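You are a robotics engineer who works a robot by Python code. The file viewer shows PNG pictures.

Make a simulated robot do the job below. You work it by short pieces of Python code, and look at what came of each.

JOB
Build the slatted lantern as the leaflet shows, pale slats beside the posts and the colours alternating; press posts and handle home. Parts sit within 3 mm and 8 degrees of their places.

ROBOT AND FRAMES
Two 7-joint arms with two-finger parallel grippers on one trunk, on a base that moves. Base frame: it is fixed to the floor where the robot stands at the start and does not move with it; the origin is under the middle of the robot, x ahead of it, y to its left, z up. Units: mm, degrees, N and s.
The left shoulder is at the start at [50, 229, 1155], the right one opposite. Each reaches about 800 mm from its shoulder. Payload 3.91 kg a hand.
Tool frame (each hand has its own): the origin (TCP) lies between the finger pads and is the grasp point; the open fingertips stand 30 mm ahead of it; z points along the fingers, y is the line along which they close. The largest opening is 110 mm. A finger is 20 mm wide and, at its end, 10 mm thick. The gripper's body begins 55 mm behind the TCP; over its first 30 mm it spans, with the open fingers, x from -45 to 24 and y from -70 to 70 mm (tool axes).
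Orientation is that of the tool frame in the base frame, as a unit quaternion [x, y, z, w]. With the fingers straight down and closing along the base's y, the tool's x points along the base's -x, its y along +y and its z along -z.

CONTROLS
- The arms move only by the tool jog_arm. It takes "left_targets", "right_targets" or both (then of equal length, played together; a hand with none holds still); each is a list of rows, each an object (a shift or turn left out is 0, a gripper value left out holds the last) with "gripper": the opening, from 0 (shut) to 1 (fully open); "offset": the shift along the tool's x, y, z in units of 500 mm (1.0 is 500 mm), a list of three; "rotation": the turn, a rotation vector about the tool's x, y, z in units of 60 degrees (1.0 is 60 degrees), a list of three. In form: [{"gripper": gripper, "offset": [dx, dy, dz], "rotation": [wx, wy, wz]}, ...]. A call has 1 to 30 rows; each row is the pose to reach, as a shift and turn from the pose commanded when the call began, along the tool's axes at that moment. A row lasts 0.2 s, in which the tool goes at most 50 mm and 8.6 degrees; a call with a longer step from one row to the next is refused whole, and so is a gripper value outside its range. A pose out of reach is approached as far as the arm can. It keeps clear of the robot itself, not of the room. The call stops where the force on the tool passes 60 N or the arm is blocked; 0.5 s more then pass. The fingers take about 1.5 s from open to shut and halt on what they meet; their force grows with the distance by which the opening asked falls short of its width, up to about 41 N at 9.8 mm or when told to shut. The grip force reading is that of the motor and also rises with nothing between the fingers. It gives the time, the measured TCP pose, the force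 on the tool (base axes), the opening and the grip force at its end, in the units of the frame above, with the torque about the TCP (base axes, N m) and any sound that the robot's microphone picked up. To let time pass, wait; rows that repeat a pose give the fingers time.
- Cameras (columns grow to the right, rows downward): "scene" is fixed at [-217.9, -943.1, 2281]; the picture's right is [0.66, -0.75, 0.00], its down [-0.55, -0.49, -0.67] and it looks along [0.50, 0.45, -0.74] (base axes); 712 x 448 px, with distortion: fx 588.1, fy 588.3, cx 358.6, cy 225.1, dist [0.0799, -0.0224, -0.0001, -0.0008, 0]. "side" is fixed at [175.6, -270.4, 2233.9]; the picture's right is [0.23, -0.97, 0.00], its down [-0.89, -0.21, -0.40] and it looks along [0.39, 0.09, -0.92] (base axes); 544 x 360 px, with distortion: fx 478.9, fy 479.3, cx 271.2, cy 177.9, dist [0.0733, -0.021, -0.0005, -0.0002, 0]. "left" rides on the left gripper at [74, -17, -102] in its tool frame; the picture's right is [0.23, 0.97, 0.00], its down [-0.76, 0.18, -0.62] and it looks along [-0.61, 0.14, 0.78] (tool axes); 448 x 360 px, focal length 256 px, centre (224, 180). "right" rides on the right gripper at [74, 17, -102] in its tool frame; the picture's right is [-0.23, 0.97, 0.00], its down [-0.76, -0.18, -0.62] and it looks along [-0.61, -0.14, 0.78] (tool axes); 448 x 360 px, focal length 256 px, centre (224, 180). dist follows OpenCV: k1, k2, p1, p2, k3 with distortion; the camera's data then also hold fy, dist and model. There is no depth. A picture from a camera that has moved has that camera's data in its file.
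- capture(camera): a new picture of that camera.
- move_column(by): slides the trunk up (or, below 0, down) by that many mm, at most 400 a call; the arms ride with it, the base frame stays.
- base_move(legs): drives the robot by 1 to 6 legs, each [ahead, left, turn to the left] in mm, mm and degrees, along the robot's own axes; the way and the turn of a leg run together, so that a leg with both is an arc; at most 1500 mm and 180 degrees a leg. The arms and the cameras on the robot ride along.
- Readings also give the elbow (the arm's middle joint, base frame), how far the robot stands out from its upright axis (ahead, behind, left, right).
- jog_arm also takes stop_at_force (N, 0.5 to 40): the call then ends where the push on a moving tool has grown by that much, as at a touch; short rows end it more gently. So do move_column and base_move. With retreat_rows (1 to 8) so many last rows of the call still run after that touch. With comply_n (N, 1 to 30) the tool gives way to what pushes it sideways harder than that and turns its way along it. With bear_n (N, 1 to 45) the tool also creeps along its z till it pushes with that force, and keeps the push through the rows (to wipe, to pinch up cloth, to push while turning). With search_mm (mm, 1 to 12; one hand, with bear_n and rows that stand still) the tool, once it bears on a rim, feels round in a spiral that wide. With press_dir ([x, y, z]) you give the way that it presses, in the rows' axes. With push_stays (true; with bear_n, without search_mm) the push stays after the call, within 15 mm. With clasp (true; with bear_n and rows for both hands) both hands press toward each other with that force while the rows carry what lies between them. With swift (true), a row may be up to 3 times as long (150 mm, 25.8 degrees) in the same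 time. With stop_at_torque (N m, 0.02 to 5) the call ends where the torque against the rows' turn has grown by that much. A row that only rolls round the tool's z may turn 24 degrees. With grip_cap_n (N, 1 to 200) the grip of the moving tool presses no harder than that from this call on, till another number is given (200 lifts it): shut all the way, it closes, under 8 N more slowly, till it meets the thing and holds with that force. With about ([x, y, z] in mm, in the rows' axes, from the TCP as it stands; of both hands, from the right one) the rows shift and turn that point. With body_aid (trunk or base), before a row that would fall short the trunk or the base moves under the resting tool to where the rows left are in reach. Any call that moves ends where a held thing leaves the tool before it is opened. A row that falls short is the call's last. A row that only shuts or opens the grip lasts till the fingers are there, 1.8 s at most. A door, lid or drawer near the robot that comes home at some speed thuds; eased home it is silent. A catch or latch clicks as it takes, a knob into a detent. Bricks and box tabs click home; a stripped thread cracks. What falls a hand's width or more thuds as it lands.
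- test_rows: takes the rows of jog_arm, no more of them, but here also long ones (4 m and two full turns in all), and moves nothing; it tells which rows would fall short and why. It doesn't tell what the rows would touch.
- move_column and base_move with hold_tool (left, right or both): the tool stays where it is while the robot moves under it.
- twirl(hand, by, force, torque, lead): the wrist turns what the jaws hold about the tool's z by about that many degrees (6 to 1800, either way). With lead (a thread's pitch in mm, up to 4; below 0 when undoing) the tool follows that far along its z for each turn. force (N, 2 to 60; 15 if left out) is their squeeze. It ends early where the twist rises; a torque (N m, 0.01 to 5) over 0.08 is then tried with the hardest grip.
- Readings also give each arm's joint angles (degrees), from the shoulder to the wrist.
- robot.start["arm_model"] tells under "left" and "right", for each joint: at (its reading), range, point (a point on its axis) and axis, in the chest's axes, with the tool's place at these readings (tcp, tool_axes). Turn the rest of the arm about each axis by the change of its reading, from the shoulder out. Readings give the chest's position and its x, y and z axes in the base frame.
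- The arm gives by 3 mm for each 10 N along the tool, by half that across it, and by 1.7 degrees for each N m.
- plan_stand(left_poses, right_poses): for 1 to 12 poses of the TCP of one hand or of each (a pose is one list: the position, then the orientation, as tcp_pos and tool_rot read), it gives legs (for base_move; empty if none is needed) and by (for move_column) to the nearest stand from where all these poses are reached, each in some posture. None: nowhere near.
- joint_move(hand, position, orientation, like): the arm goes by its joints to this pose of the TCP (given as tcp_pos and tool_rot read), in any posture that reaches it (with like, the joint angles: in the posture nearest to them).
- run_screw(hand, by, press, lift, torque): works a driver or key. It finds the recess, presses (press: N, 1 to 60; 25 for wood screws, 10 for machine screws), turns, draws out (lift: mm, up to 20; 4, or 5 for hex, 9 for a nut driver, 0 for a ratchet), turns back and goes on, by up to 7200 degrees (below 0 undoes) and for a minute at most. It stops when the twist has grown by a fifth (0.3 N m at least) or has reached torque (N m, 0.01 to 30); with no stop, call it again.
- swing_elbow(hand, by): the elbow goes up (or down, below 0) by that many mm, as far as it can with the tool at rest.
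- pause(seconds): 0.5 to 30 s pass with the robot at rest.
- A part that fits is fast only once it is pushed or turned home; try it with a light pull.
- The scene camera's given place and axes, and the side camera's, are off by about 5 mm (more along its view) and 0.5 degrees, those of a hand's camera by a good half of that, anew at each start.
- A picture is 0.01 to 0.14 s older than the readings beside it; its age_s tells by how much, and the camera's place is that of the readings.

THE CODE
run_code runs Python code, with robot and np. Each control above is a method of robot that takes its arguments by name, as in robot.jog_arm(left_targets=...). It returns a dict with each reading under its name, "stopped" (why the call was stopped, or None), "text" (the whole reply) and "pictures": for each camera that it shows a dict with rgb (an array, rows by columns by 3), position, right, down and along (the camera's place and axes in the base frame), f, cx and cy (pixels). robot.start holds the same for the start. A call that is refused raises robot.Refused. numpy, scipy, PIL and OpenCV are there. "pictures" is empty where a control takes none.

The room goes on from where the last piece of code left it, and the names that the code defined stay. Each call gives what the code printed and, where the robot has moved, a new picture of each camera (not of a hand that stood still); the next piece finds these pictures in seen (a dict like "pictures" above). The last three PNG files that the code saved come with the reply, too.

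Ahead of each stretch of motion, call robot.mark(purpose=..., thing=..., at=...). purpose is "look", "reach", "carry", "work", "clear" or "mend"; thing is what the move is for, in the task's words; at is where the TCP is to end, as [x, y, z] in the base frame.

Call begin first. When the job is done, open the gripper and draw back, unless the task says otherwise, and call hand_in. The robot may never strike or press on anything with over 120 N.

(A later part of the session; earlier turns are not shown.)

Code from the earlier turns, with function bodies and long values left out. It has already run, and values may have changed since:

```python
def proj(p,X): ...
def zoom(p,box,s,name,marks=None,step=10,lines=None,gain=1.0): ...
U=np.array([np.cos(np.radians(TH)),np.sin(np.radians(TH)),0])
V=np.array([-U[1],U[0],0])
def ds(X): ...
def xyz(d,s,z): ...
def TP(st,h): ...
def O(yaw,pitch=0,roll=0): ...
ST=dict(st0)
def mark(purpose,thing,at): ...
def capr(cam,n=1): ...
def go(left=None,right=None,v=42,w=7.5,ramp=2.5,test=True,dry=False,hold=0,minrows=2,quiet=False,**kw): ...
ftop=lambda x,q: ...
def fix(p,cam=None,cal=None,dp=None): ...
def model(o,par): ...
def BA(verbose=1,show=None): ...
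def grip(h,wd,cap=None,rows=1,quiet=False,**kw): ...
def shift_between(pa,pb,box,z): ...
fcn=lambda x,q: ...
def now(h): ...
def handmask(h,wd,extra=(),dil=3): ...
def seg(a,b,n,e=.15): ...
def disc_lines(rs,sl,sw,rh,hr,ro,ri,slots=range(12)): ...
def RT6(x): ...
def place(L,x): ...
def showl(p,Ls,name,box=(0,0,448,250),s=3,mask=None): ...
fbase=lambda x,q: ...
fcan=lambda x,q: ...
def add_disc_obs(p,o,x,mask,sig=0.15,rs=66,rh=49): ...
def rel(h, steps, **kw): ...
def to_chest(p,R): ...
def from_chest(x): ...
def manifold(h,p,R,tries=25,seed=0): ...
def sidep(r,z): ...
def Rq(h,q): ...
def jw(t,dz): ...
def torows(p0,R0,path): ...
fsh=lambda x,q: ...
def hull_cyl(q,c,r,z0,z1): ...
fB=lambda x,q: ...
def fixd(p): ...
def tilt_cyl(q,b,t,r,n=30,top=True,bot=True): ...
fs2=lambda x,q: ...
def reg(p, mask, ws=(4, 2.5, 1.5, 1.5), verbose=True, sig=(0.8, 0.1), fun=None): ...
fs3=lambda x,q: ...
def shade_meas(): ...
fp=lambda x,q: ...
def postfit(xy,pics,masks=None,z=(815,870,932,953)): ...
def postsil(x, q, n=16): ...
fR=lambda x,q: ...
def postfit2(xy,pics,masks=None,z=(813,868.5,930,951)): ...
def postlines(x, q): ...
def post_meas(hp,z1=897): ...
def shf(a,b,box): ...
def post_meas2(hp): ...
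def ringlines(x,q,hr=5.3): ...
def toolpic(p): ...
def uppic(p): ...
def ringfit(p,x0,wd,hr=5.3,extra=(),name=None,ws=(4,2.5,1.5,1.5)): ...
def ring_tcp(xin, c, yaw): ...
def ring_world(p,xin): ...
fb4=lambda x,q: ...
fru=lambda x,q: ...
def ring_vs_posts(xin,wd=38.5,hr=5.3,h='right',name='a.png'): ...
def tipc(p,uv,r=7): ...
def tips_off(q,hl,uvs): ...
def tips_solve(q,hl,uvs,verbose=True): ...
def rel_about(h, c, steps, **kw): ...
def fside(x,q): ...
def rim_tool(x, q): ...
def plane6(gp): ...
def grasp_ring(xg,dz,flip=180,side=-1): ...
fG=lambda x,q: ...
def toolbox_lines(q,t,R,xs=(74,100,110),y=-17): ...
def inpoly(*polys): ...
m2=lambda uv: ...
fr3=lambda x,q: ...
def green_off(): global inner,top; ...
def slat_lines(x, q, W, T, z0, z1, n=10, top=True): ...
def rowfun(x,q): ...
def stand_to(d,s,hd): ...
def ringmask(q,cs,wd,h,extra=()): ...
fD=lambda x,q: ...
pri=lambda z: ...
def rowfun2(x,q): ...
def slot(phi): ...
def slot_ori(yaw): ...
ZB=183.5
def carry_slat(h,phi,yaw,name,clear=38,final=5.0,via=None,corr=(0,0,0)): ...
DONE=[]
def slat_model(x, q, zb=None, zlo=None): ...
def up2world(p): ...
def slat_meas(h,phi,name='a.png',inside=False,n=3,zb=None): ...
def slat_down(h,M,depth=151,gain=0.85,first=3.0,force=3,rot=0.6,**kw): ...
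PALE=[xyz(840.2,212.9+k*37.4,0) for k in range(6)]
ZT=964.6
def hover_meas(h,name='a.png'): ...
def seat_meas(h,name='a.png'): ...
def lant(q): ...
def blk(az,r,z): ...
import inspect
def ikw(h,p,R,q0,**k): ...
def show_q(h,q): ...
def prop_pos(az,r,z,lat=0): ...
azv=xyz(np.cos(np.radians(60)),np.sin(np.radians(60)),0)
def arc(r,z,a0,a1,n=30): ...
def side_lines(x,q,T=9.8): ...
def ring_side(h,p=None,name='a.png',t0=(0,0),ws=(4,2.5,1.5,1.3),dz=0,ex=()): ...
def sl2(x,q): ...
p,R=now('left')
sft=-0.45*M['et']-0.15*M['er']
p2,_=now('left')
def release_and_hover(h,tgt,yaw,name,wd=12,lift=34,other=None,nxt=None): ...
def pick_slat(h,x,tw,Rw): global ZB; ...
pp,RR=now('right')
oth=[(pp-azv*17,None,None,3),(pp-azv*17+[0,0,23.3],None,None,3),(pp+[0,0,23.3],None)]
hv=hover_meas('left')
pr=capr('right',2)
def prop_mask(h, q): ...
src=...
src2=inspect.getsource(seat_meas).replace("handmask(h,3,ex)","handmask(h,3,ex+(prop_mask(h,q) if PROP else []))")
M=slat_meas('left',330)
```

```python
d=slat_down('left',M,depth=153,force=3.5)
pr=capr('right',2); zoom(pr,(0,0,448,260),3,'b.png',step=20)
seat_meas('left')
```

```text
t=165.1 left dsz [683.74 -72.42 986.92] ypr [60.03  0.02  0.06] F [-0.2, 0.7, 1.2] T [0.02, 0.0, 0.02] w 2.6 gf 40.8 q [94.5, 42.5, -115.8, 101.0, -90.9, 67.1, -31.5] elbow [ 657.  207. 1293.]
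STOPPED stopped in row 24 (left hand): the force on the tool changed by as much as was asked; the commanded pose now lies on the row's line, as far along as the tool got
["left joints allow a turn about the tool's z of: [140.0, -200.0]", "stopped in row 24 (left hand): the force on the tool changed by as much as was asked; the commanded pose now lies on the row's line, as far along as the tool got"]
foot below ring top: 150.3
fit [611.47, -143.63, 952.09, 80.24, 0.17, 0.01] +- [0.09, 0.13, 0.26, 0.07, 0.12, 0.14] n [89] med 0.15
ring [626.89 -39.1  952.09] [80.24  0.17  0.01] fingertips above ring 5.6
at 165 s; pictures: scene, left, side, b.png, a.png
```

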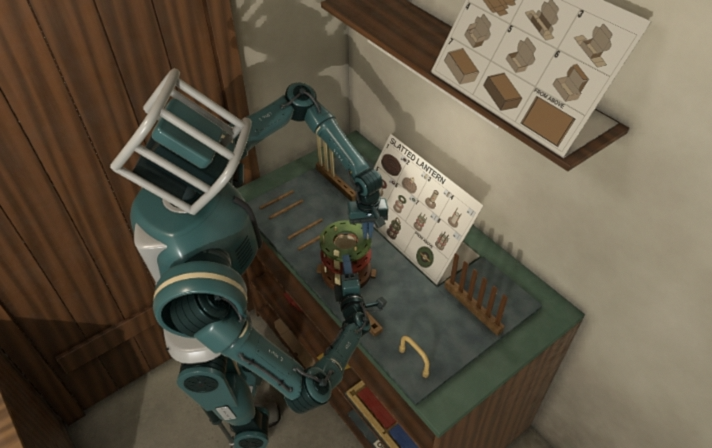

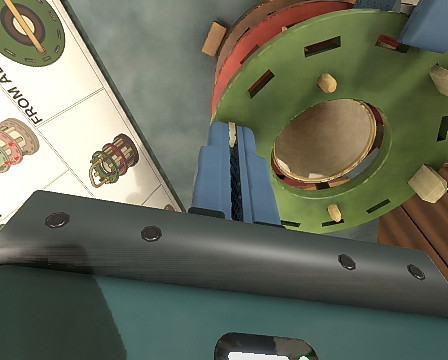

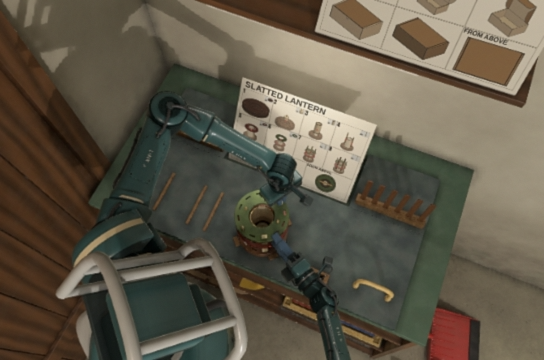

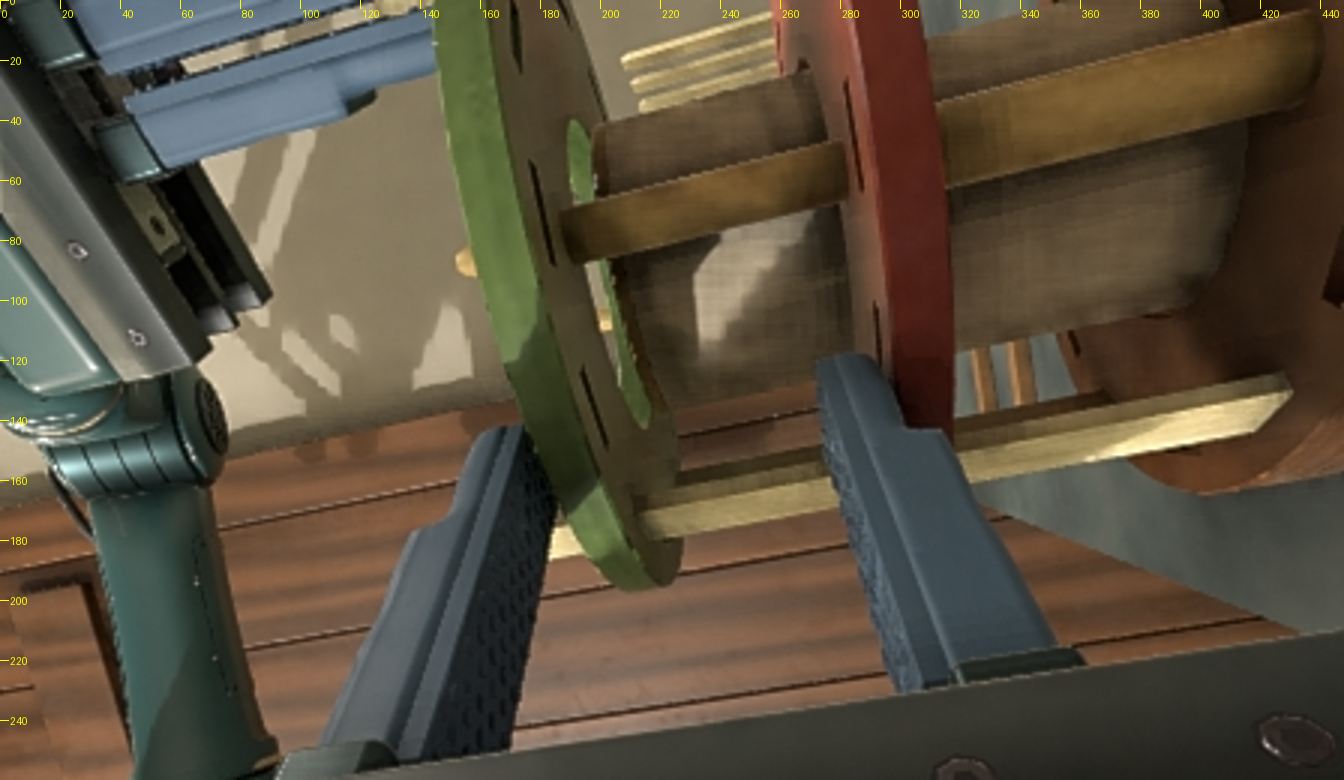

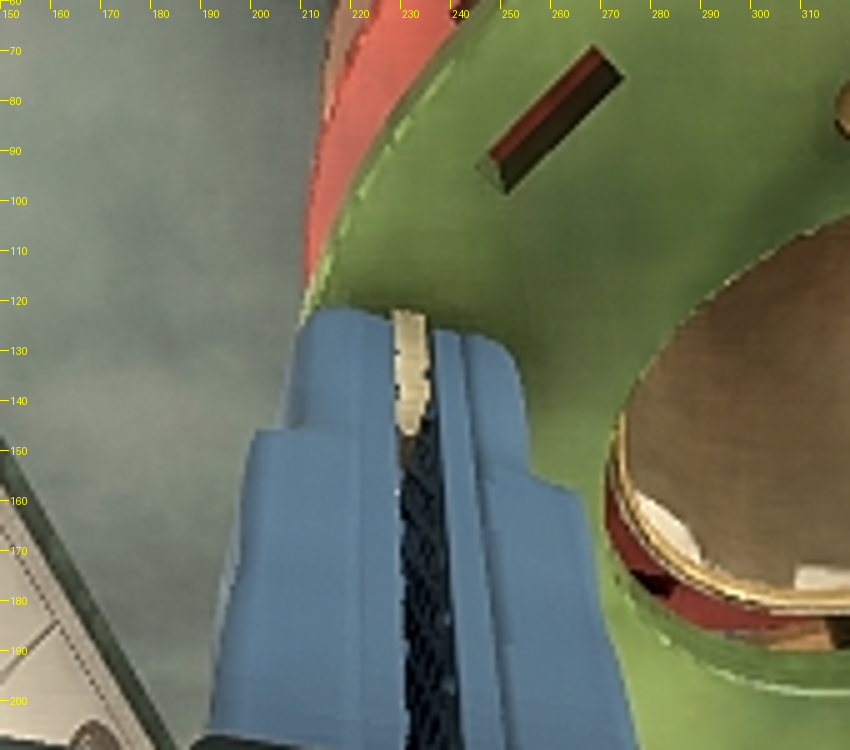

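```python
DONE.append(330)
LC=xyz(626.2,-38.5,952.9); LCd=ds(LC); LY=80.25
r=release_and_hover('left',PALE[3],90,'pale slat')
hv=hover_meas('left'); print(hv[:2])
```

```text
t=168.8 left dsz [ 840.4   325.89 1004.89] ypr [90.12  0.07 -0.23] F [0.6, 0.7, 0.1] T [-0.01, -0.03, -0.02] w 19.5 gf 0.2 q [94.1, 81.9, -113.0, 68.8, -82.4, 72.4, -73.7] elbow [ 557.  386. 1282.]
["left joints allow a turn about the tool's z of: [90.0, -240.0]"]
fit [-0.97, 0.59, -1.82] +- [0.13, 0.08, 0.18] n [40] med 0.12
(array([-0.97,  0.59, -1.82]), 40)
at 169 s; pictures: scene, left, side, a.png
```

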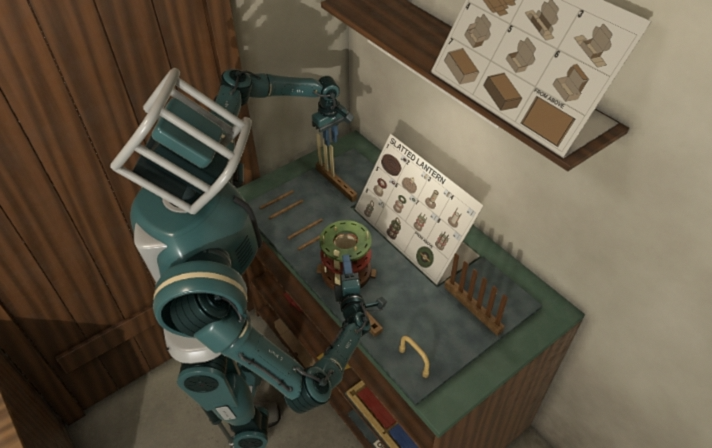

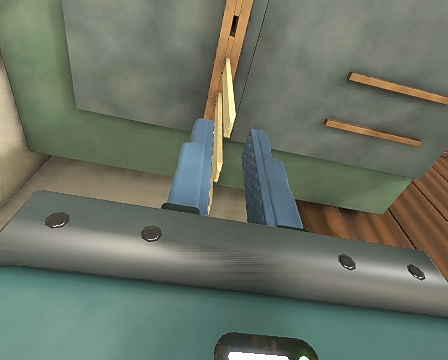

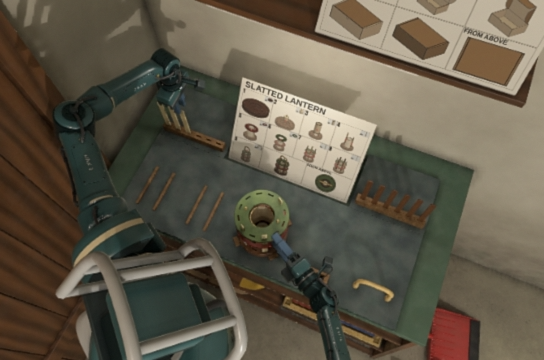

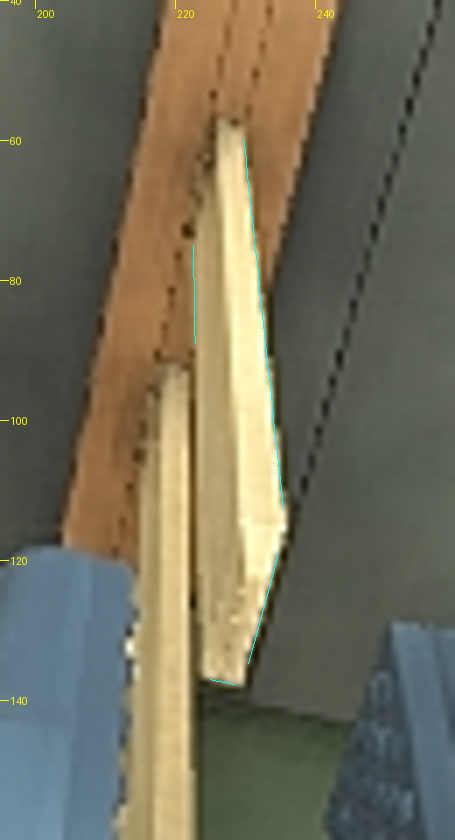

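```python
pick_slat('left',hv[0],hv[2],hv[3])
r=carry_slat('left',30,120,'pale slat',final=5.5)
M=slat_meas('left',30)
```

```text
t=171.2 left dsz [841.1  323.9  974.79] ypr [90.05  0.03 -0.32] F [0.8, 0.6, 0.1] T [0.01, -0.04, 0.03] w 3.0 gf 41.1 q [89.6, 79.8, -114.1, 66.7, -79.9, 67.2, -74.4] elbow [ 566.  376. 1279.]
["left joints allow a turn about the tool's z of: [90.0, -240.0]"]
ZB 183.11161941906533
t=174.6 left dsz [ 684.27   -4.14 1142.8 ] ypr [119.54  -0.22   0.28] F [0.4, 0.3, -0.2] T [0.05, 0.01, -0.01] w 2.9 gf 40.9 q [105.0, 59.2, -99.7, 111.8, -81.4, 90.2, 22.1] elbow [ 629.  289. 1326.]
["left joints allow a turn about the tool's z of: [190.0, -150.0]"]
fit [611.52, -142.57, 954.39, 80.33, -0.15, -0.1] +- [0.11, 0.06, 0.31, 0.09, 0.25, 0.22] n [128] med 0.15
fit [0.85, 0.13, 0.22, -0.01, 4.13] +- [0.16, 0.12, 0.8, 0.22, 0.11] n [45] med 0.1
phi 30 foot-slot rad 0.57 tan 2.47 up 6.8 | top-slot rad 1.40 tan 1.30 | yaw err -0.47 | ring [626.77 -38.05 954.39] [80.33 -0.15 -0.1 ]
at 175 s; pictures: scene, left, side, a.png
```

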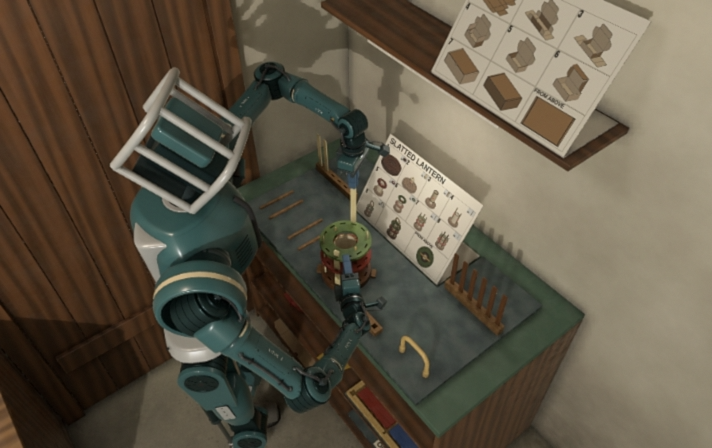

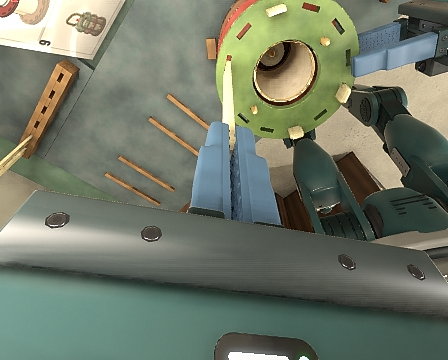

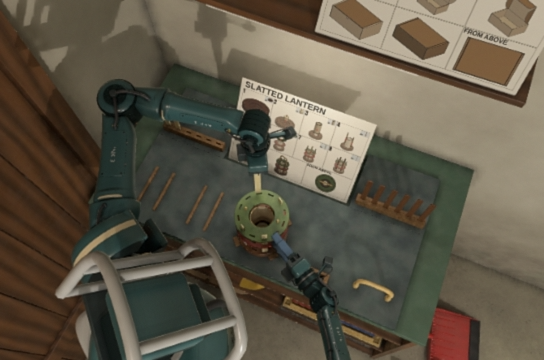

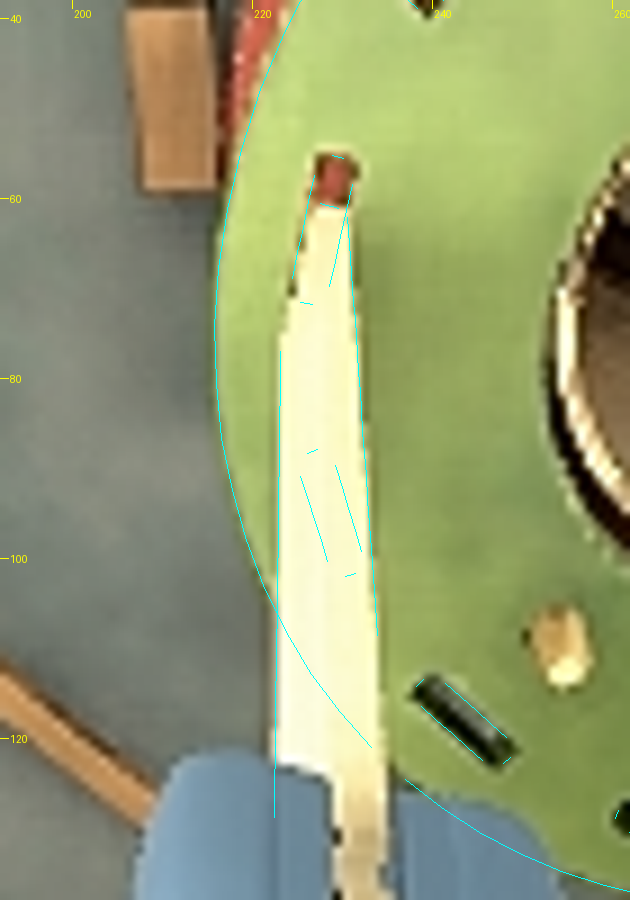

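```python
d=slat_down('left',M,depth=152.5,force=3.5)
pr=capr('right',2); zoom(pr,(0,0,448,260),3,'b.png',step=20)
seat_meas('left')
```

```text
t=181.9 left dsz [682.14  -6.19 985.68] ypr [120.02   0.16   0.13] F [-0.4, 0.2, 0.7] T [0.03, 0.0, 0.01] w 2.9 gf 41.1 q [89.4, 56.1, -110.1, 109.0, -97.3, 70.5, 24.8] elbow [ 637.  275. 1274.]
STOPPED stopped in row 24 (left hand): the force on the tool changed by as much as was asked; the commanded pose now lies on the row's line, as far along as the tool got
["left joints allow a turn about the tool's z of: [190.0, -140.0]", "stopped in row 24 (left hand): the force on the tool changed by as much as was asked; the commanded pose now lies on the row's line, as far along as the tool got"]
foot below ring top: 150.3
fit [609.7, -141.83, 953.81, 80.0, 0.3, -0.35] +- [0.1, 0.05, 0.15, 0.07, 0.15, 0.1] n [89] med 0.21
ring [624.85 -37.62 953.81] [80.    0.3  -0.35] fingertips above ring 2.9
at 182 s; pictures: scene, left, side, b.png, a.png
```

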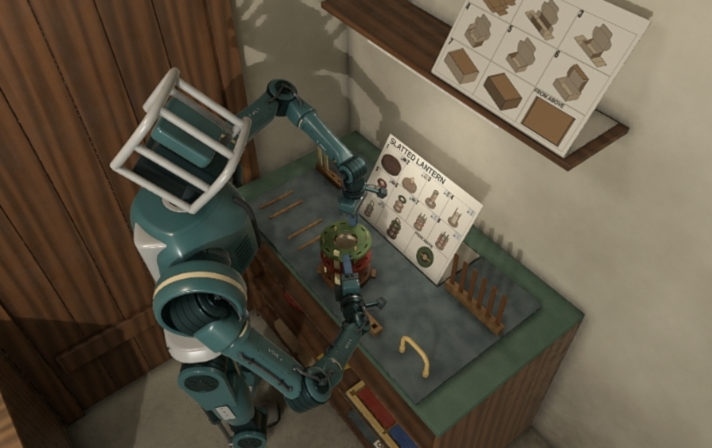

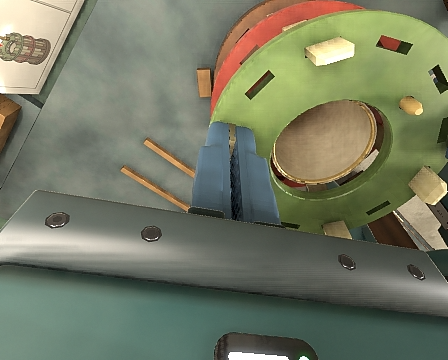

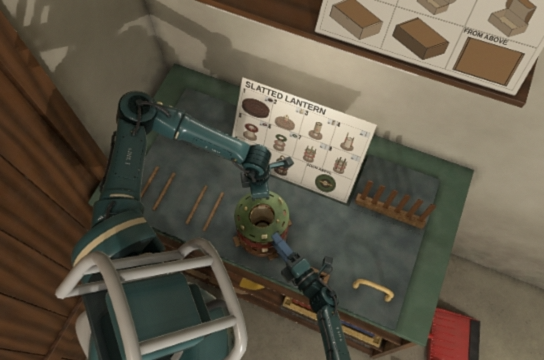

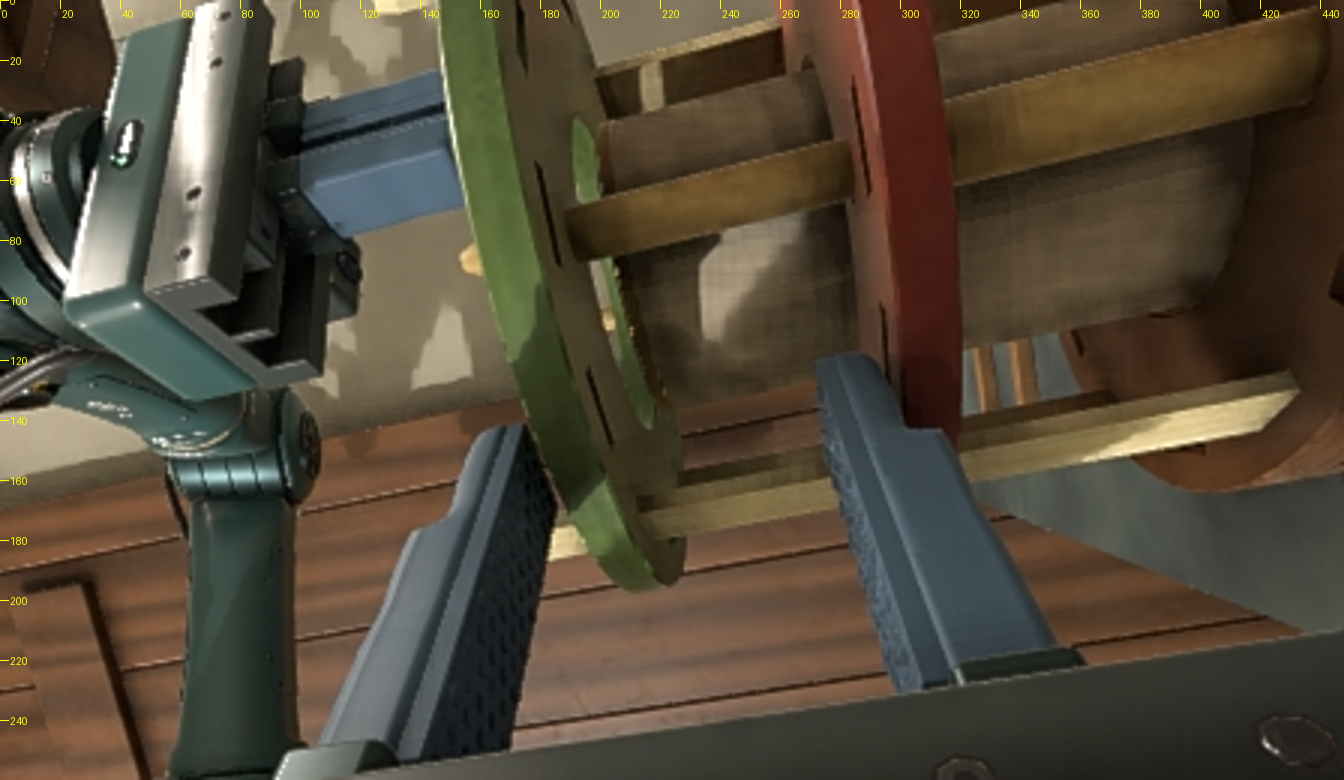

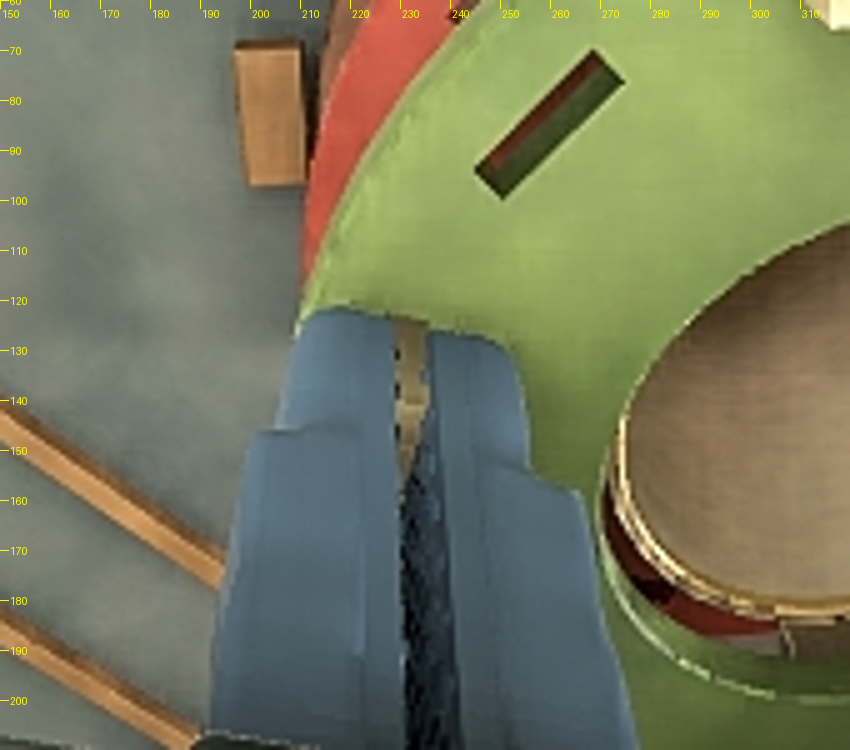

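```python
DONE.append(30)
def pick_slat(h,x,tw,Rw,up=12.0):
    d=Rw.apply([x[0],x[1]+0.5*x[2],0]); z=now(h)[0][2]
    rel(h,[([d[0],d[1],-8],None,20),([d[0],d[1],ZT+up-z],None,14)],v=16,ramp=1.5,quiet=True)
    r=grip(h,0,200); assert 1.5<ST[h+'_gripper_width']<5
    global ZB; ZB=now(h)[0][2]-792.4; ZB=0.65*ZB+0.35*(172.2+up); print('ZB',ZB)
r=release_and_hover('left',PALE[4],90,'pale slat')
hv=hover_meas('left'); print(hv[:2])
```

```text
t=186.2 left dsz [ 840.66  364.26 1005.45] ypr [90.09  0.01  0.09] F [0.5, -0.5, -0.4] T [-0.03, -0.01, 0.0] w 19.6 gf 0.0 q [92.3, 83.0, -111.9, 63.2, -80.6, 72.8, -80.5] elbow [ 555.  392. 1278.]
["left joints allow a turn about the tool's z of: [90.0, -250.0]"]
fit [-2.41, 0.26, -2.75] +- [0.13, 0.09, 0.17] n [40] med 0.1
(array([-2.41,  0.26, -2.75]), 40)
at 186 s; pictures: scene, left, side, a.png
```

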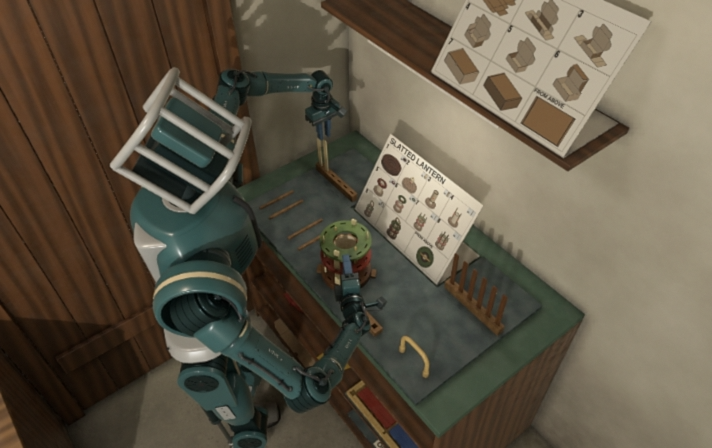

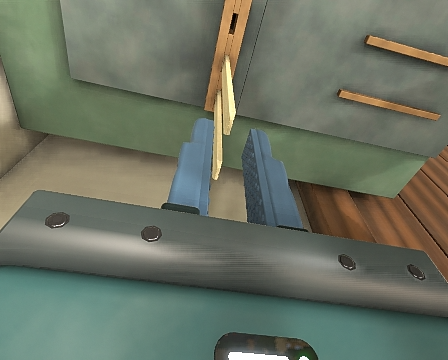

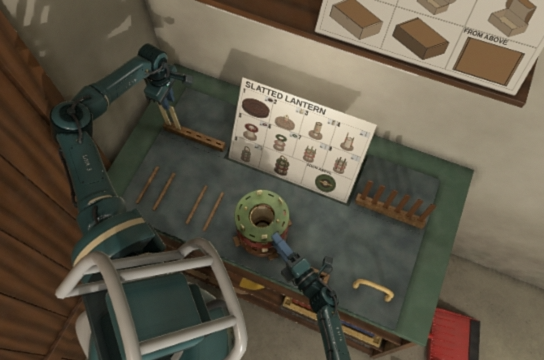

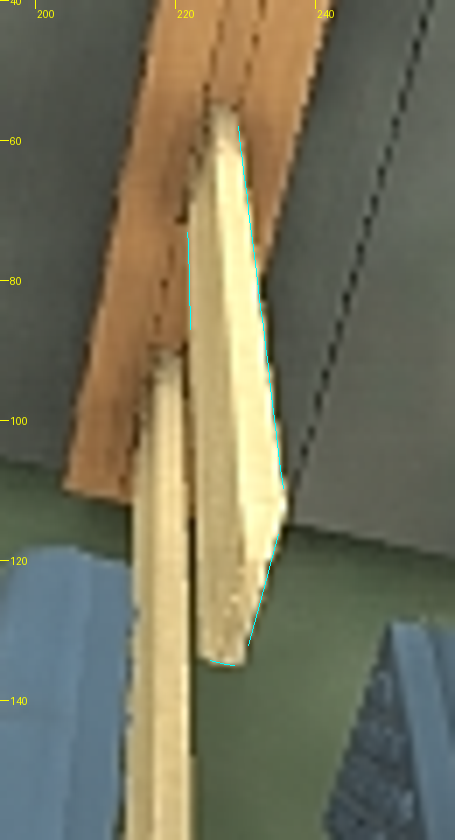

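```python
pick_slat('left',hv[0],hv[2],hv[3],up=15.0)
r=carry_slat('left',270,0,'pale slat',final=5.5)
M=slat_meas('left',270)
```

```text
t=188.2 left dsz [843.11 359.76 979.09] ypr [90.1  -0.02  0.06] F [-0.2, -0.4, -0.4] T [-0.02, -0.04, 0.0] w 2.7 gf 41.1 q [88.0, 80.6, -112.9, 61.0, -77.7, 68.4, -81.2] elbow [ 561.  383. 1274.]
["left joints allow a turn about the tool's z of: [90.0, -250.0]"]
ZB 186.86719840198938
t=192.4 left dsz [ 623.96 -105.46 1143.51] ypr [-0.1  -0.15  0.28] F [0.7, -0.1, 0.0] T [0.0, 0.01, 0.01] w 2.7 gf 40.6 q [102.4, 40.5, -96.2, 109.9, -80.6, 88.9, -80.6] elbow [ 653.  192. 1336.]
["left joints allow a turn about the tool's z of: [90.0, -270.0]"]
fit [610.7, -144.32, 953.32, 79.97, -0.14, 0.05] +- [0.11, 0.14, 0.38, 0.11, 0.24, 0.26] n [128] med 0.15
fit [1.5, 0.07, 0.19, -0.68, 3.87] +- [0.32, 0.14, 1.03, 0.33, 0.12] n [45] med 0.14
phi 270 foot-slot rad -1.26 tan 0.92 up 4.4 | top-slot rad 0.24 tan -0.96 | yaw err 0.29 | ring [626.25 -39.91 953.32] [79.97 -0.14  0.05]
at 192 s; pictures: scene, left, side, a.png
```

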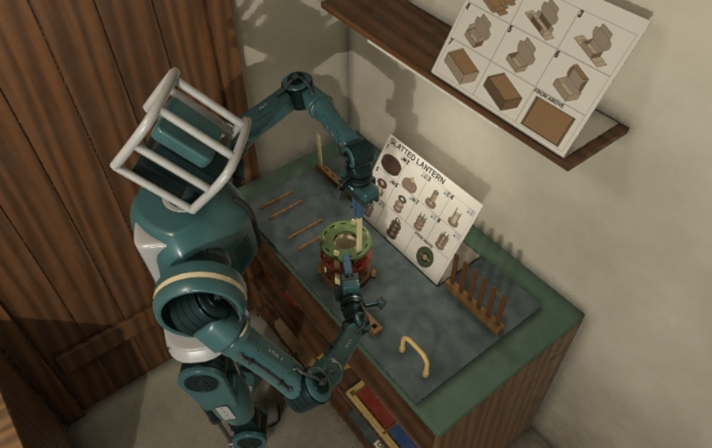

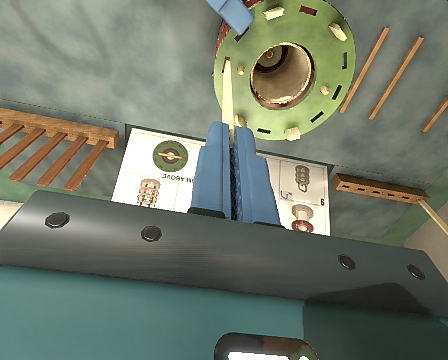

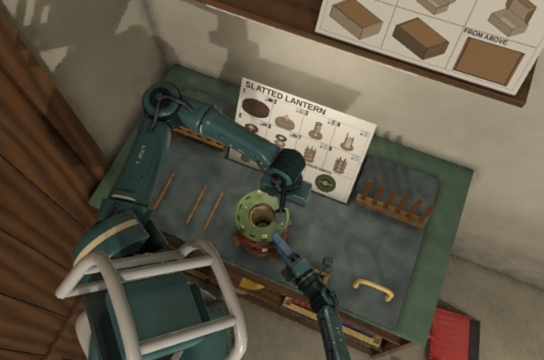

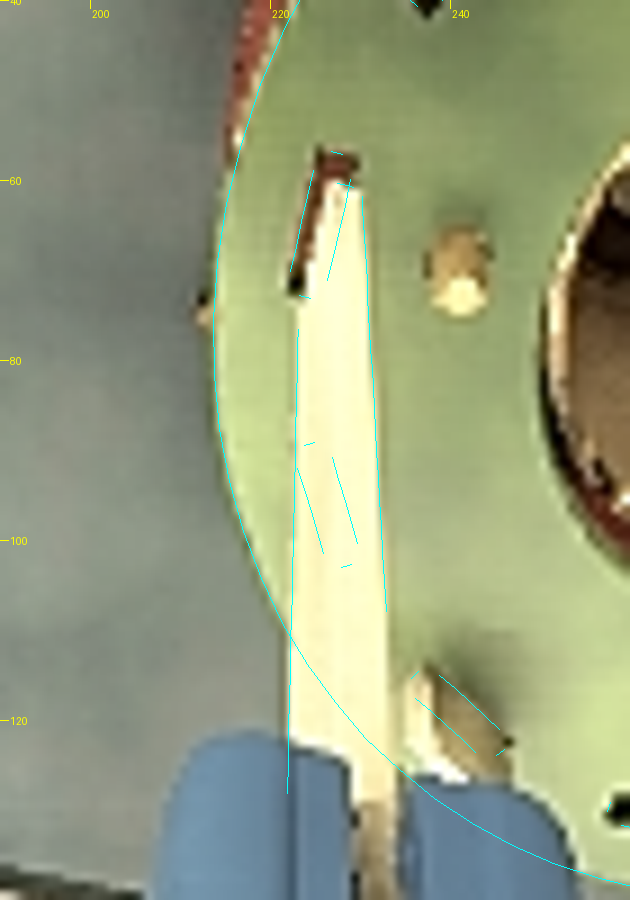

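```python
d=slat_down('left',M,depth=153,force=3.5,rot=0.7)
pr=capr('right',2); zoom(pr,(0,0,448,260),3,'b.png',step=20)
seat_meas('left')
```

```text
t=199.6 left dsz [ 624.29 -105.37  990.37] ypr [-0.06  0.09 -0.18] F [0.2, -0.7, -0.4] T [0.01, -0.03, -0.01] w 2.7 gf 41.2 q [86.7, 38.6, -105.7, 107.1, -97.9, 73.7, -79.4] elbow [ 660.  179. 1264.]
STOPPED stopped in row 24 (left hand): the force on the tool changed by as much as was asked; the commanded pose now lies on the row's line, as far along as the tool got
["left joints allow a turn about the tool's z of: [90.0, -250.0]", "stopped in row 24 (left hand): the force on the tool changed by as much as was asked; the commanded pose now lies on the row's line, as far along as the tool got"]
foot below ring top: 148.7
fit [610.6, -144.69, 954.19, 80.38, -0.27, 0.3] +- [0.07, 0.2, 0.28, 0.09, 0.14, 0.13] n [91] med 0.15
ring [626.21 -40.29 954.19] [80.38 -0.27  0.3 ] fingertips above ring 7.3
at 200 s; pictures: scene, left, side, b.png, a.png
```

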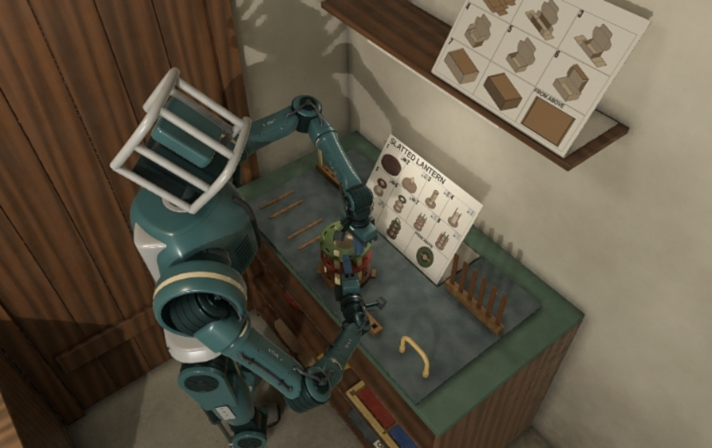

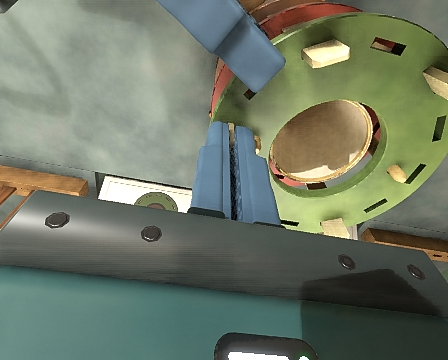

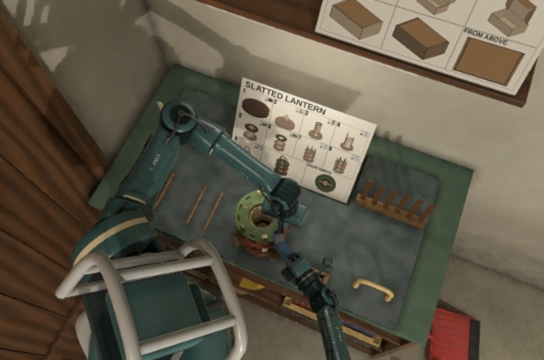

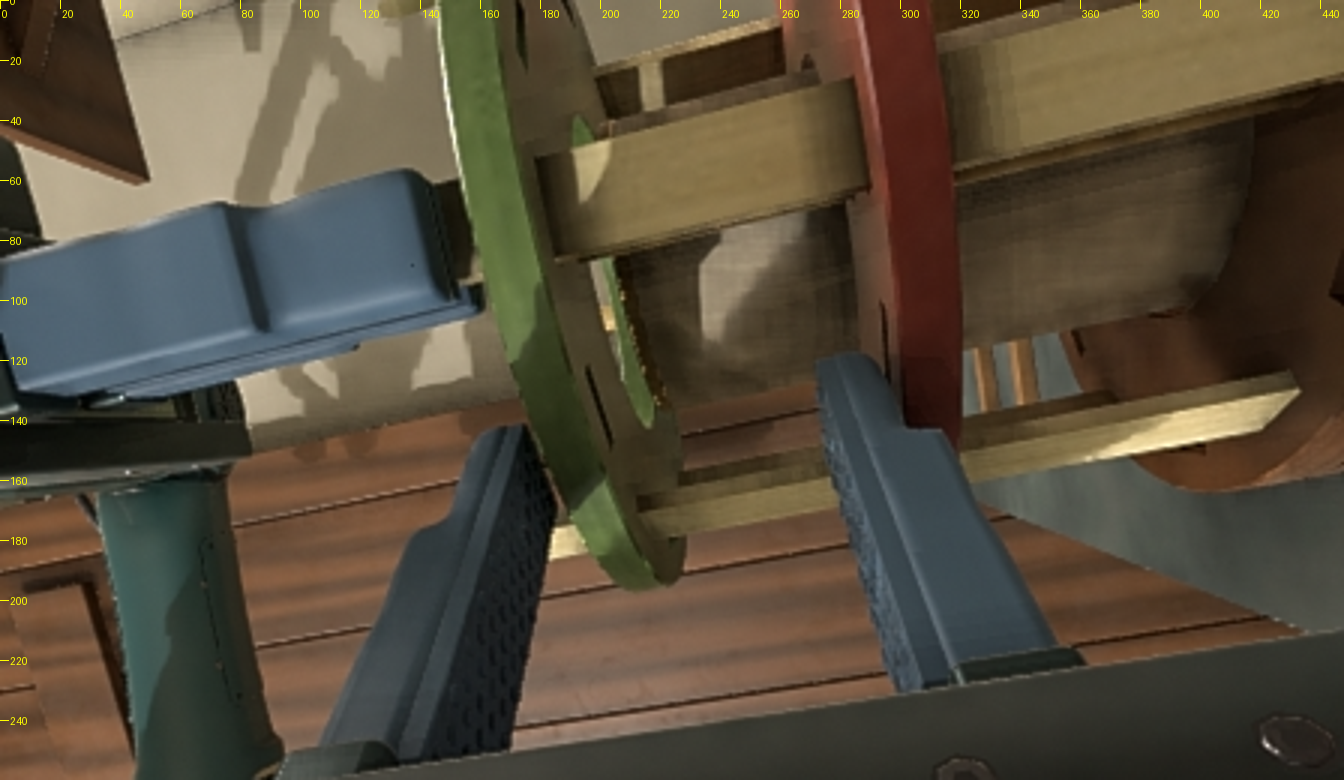

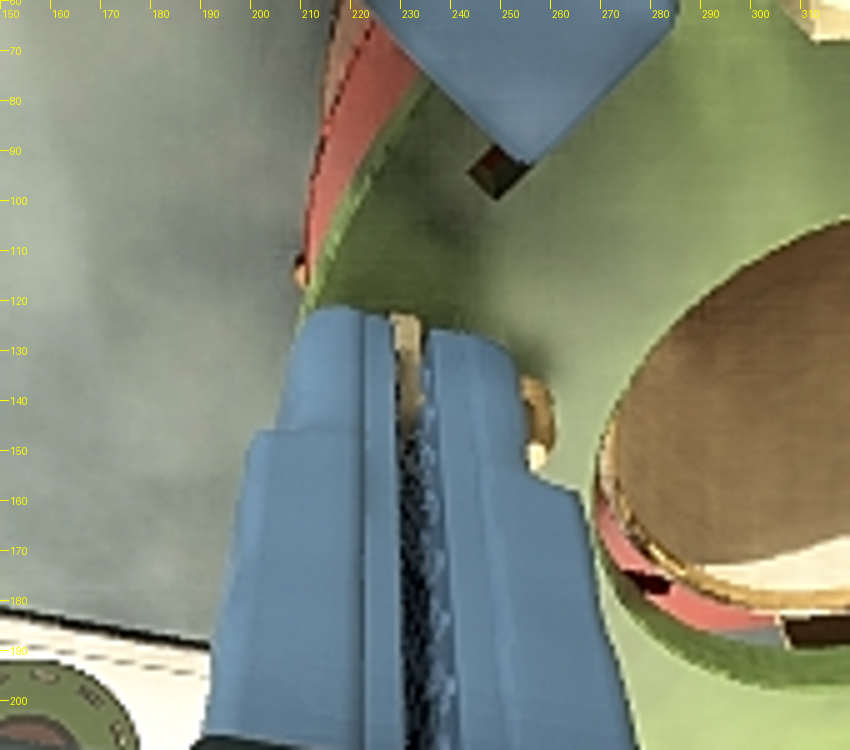

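```python
DONE.append(270)
r=release_and_hover('left',PALE[5]+1.0*U-1.0*V,90,'pale slat',wd=7)
hv=hover_meas('left'); print(hv[:2])
pr=capr('right',2); zoom(pr,(0,0,448,260),3,'b.png',step=20)
```

```text
t=204.1 left dsz [ 839.85  399.63 1001.03] ypr [90.28 -0.08  0.2 ] F [-0.6, 0.5, -0.2] T [0.01, -0.01, 0.0] w 20.8 gf 0.1 q [89.1, 83.1, -110.4, 56.7, -78.1, 72.4, -87.4] elbow [ 553.  395. 1278.]
["left joints allow a turn about the tool's z of: [80.0, -260.0]"]
fit [-1.58, -0.48, -2.89] +- [0.12, 0.09, 0.18] n [40] med 0.13
(array([-1.58, -0.48, -2.89]), 40)
at 204 s; pictures: scene, left, side, a.png, b.png
```

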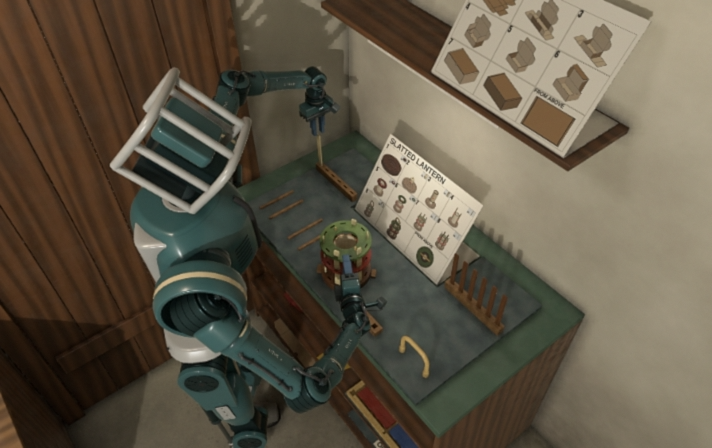

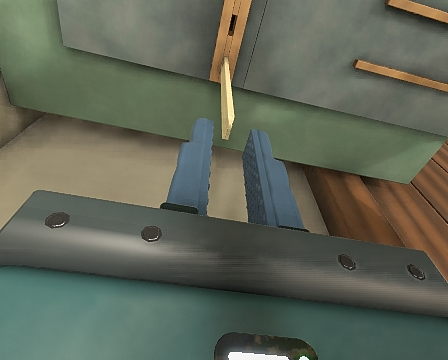

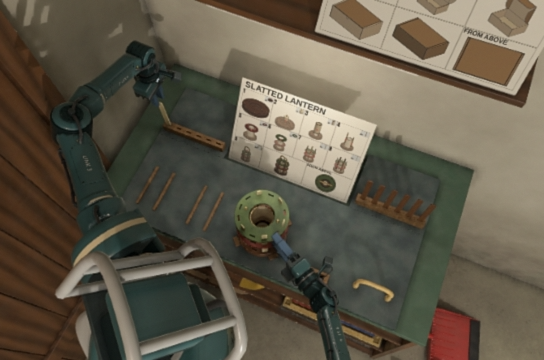

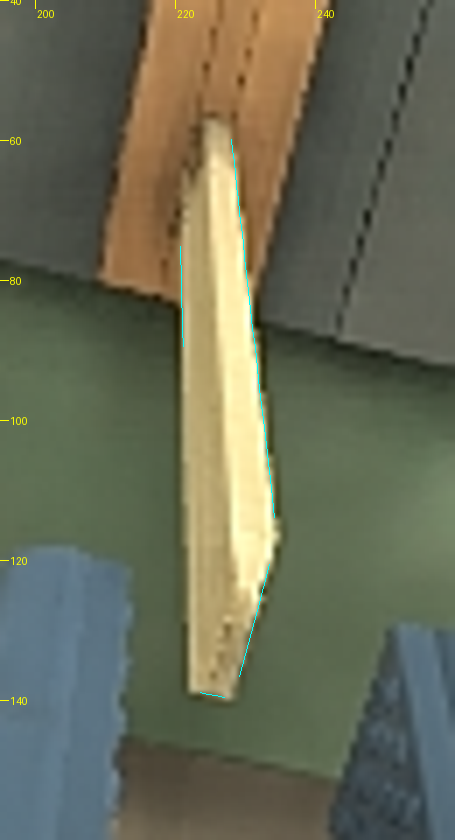

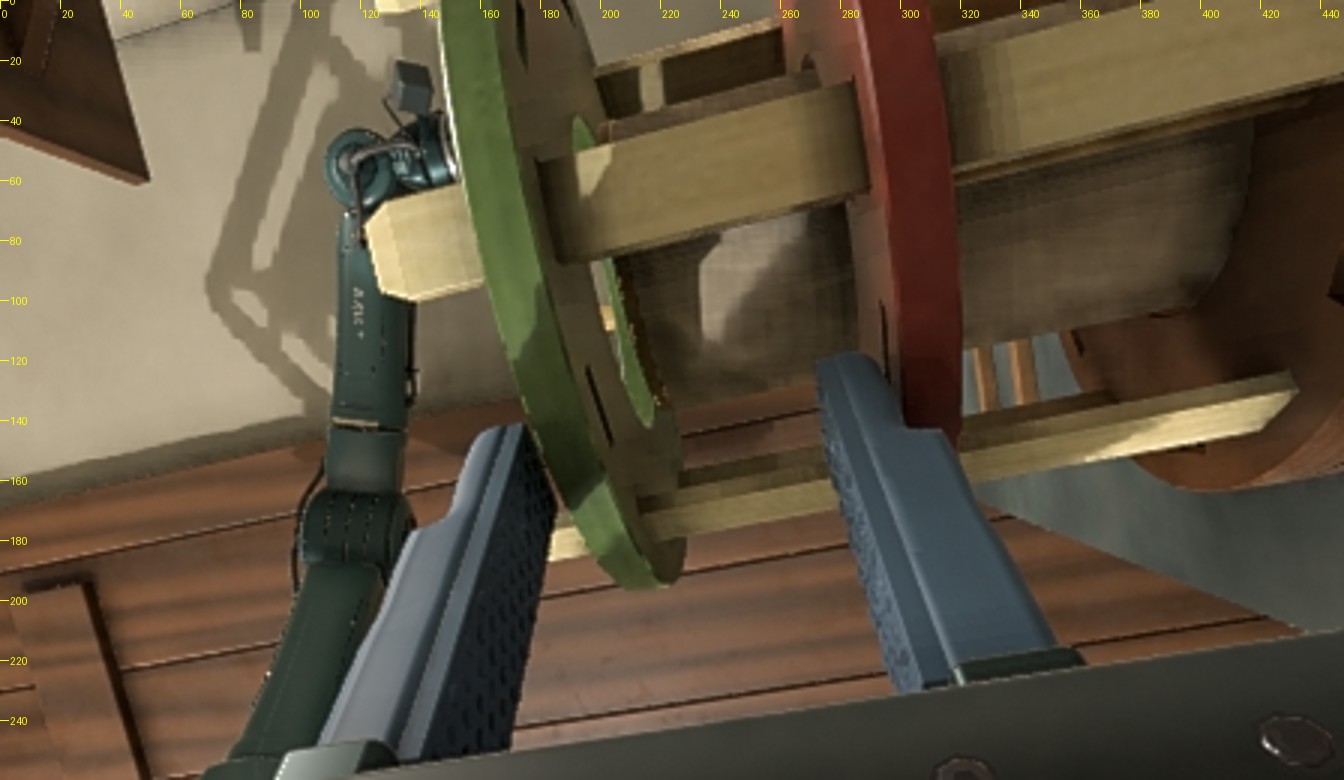

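```python
pick_slat('left',hv[0],hv[2],hv[3],up=15.0)
r=carry_slat('left',90,0,'pale slat',final=5.5)
M=slat_meas('left',90)
```

```text
t=205.6 left dsz [840.36 398.39 979.96] ypr [90.2  -0.14  0.15] F [0.9, 0.2, 0.2] T [0.01, -0.06, 0.01] w 3.0 gf 40.6 q [85.4, 81.4, -111.2, 54.9, -75.2, 68.9, -88.3] elbow [ 559.  383. 1274.]
["left joints allow a turn about the tool's z of: [80.0, -260.0]"]
ZB 187.4327655889531
t=209.6 left dsz [ 627.19   28.9  1147.48] ypr [ 0.04  0.07 -0.2 ] F [-0.5, -0.4, -0.5] T [0.01, -0.01, -0.01] w 2.9 gf 41.3 q [101.4, 67.4, -91.8, 126.5, -81.2, 94.1, -89.9] elbow [ 607.  328. 1313.]
["left joints allow a turn about the tool's z of: [80.0, -260.0]"]
fit [611.32, -142.38, 952.97, 80.37, 0.11, -0.04] +- [0.13, 0.08, 0.38, 0.1, 0.3, 0.26] n [116] med 0.14
fit [-0.16, -0.31, 0.25, -0.03, 3.89] +- [0.17, 0.11, 0.81, 0.23, 0.11] n [45] med 0.07
phi 90 foot-slot rad 0.52 tan -0.18 up 8.3 | top-slot rad 1.36 tan -0.78 | yaw err 0.04 | ring [626.53 -37.89 952.97] [80.37  0.11 -0.04]
at 210 s; pictures: scene, left, side, a.png
```

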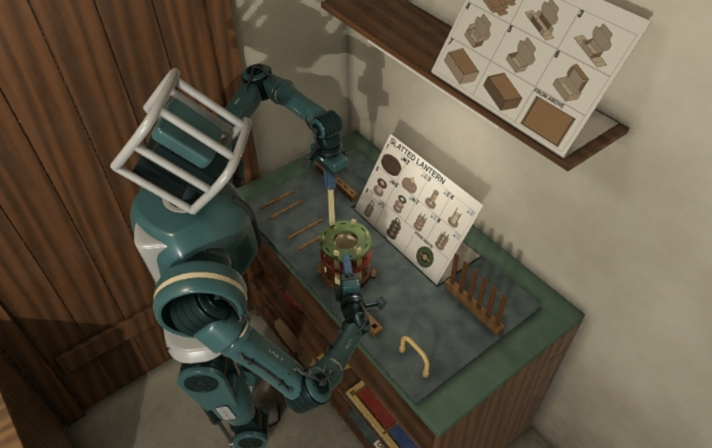

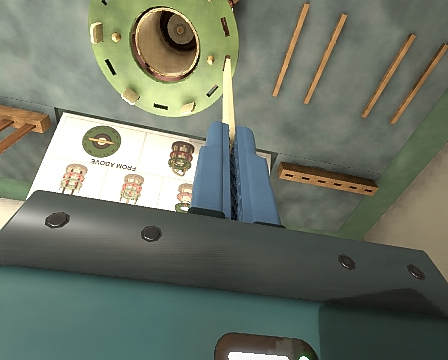

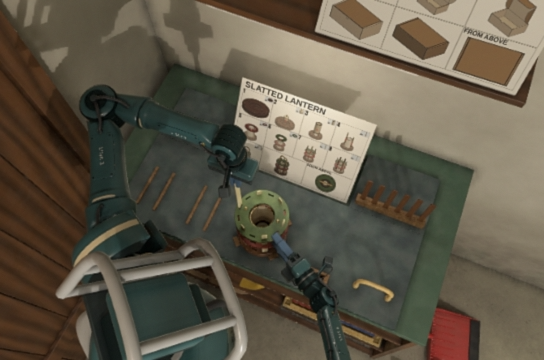

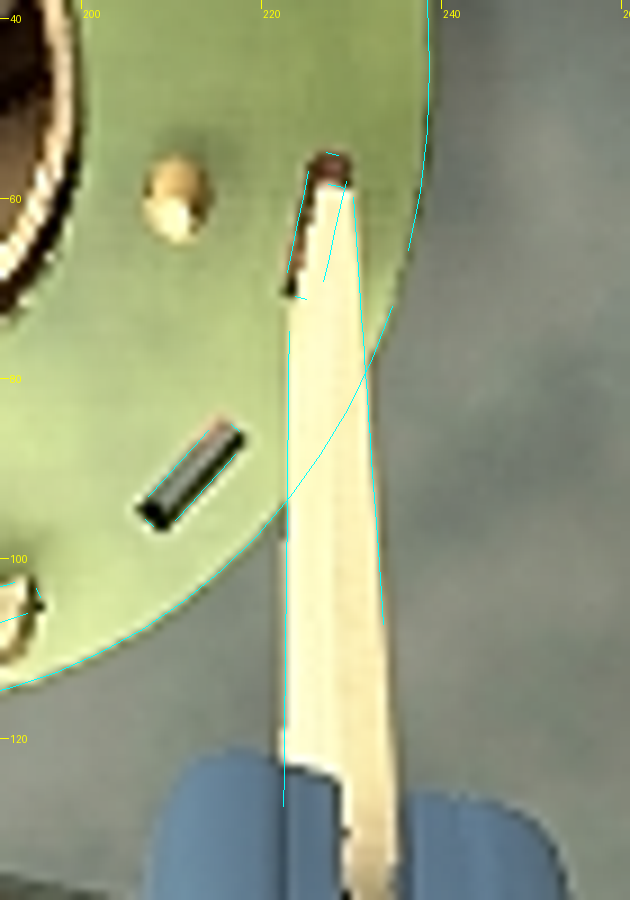

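```python
d=slat_down('left',M,depth=153,force=3.5,rot=0.6)
seat_meas('left')
```

```text
t=216.8 left dsz [627.51  26.87 990.61] ypr [ 0.04  0.1  -0.16] F [-0.3, 0.3, 0.7] T [0.04, 0.04, 0.0] w 2.9 gf 41.4 q [85.4, 64.8, -106.2, 123.6, -103.2, 74.1, -88.4] elbow [ 613.  315. 1265.]
STOPPED stopped in row 25 (left hand): the force on the tool changed by as much as was asked; the commanded pose now lies on the row's line, as far along as the tool got
["left joints allow a turn about the tool's z of: [80.0, -260.0]", "stopped in row 25 (left hand): the force on the tool changed by as much as was asked; the commanded pose now lies on the row's line, as far along as the tool got"]
foot below ring top: 148.6
fit [611.54, -143.29, 954.01, 80.27, 0.62, 0.38] +- [0.07, 0.07, 0.18, 0.07, 0.14, 0.14] n [79] med 0.15
ring [626.91 -38.75 954.01] [80.27  0.62  0.38] fingertips above ring 7.7
at 217 s; pictures: scene, left, side, a.png
```

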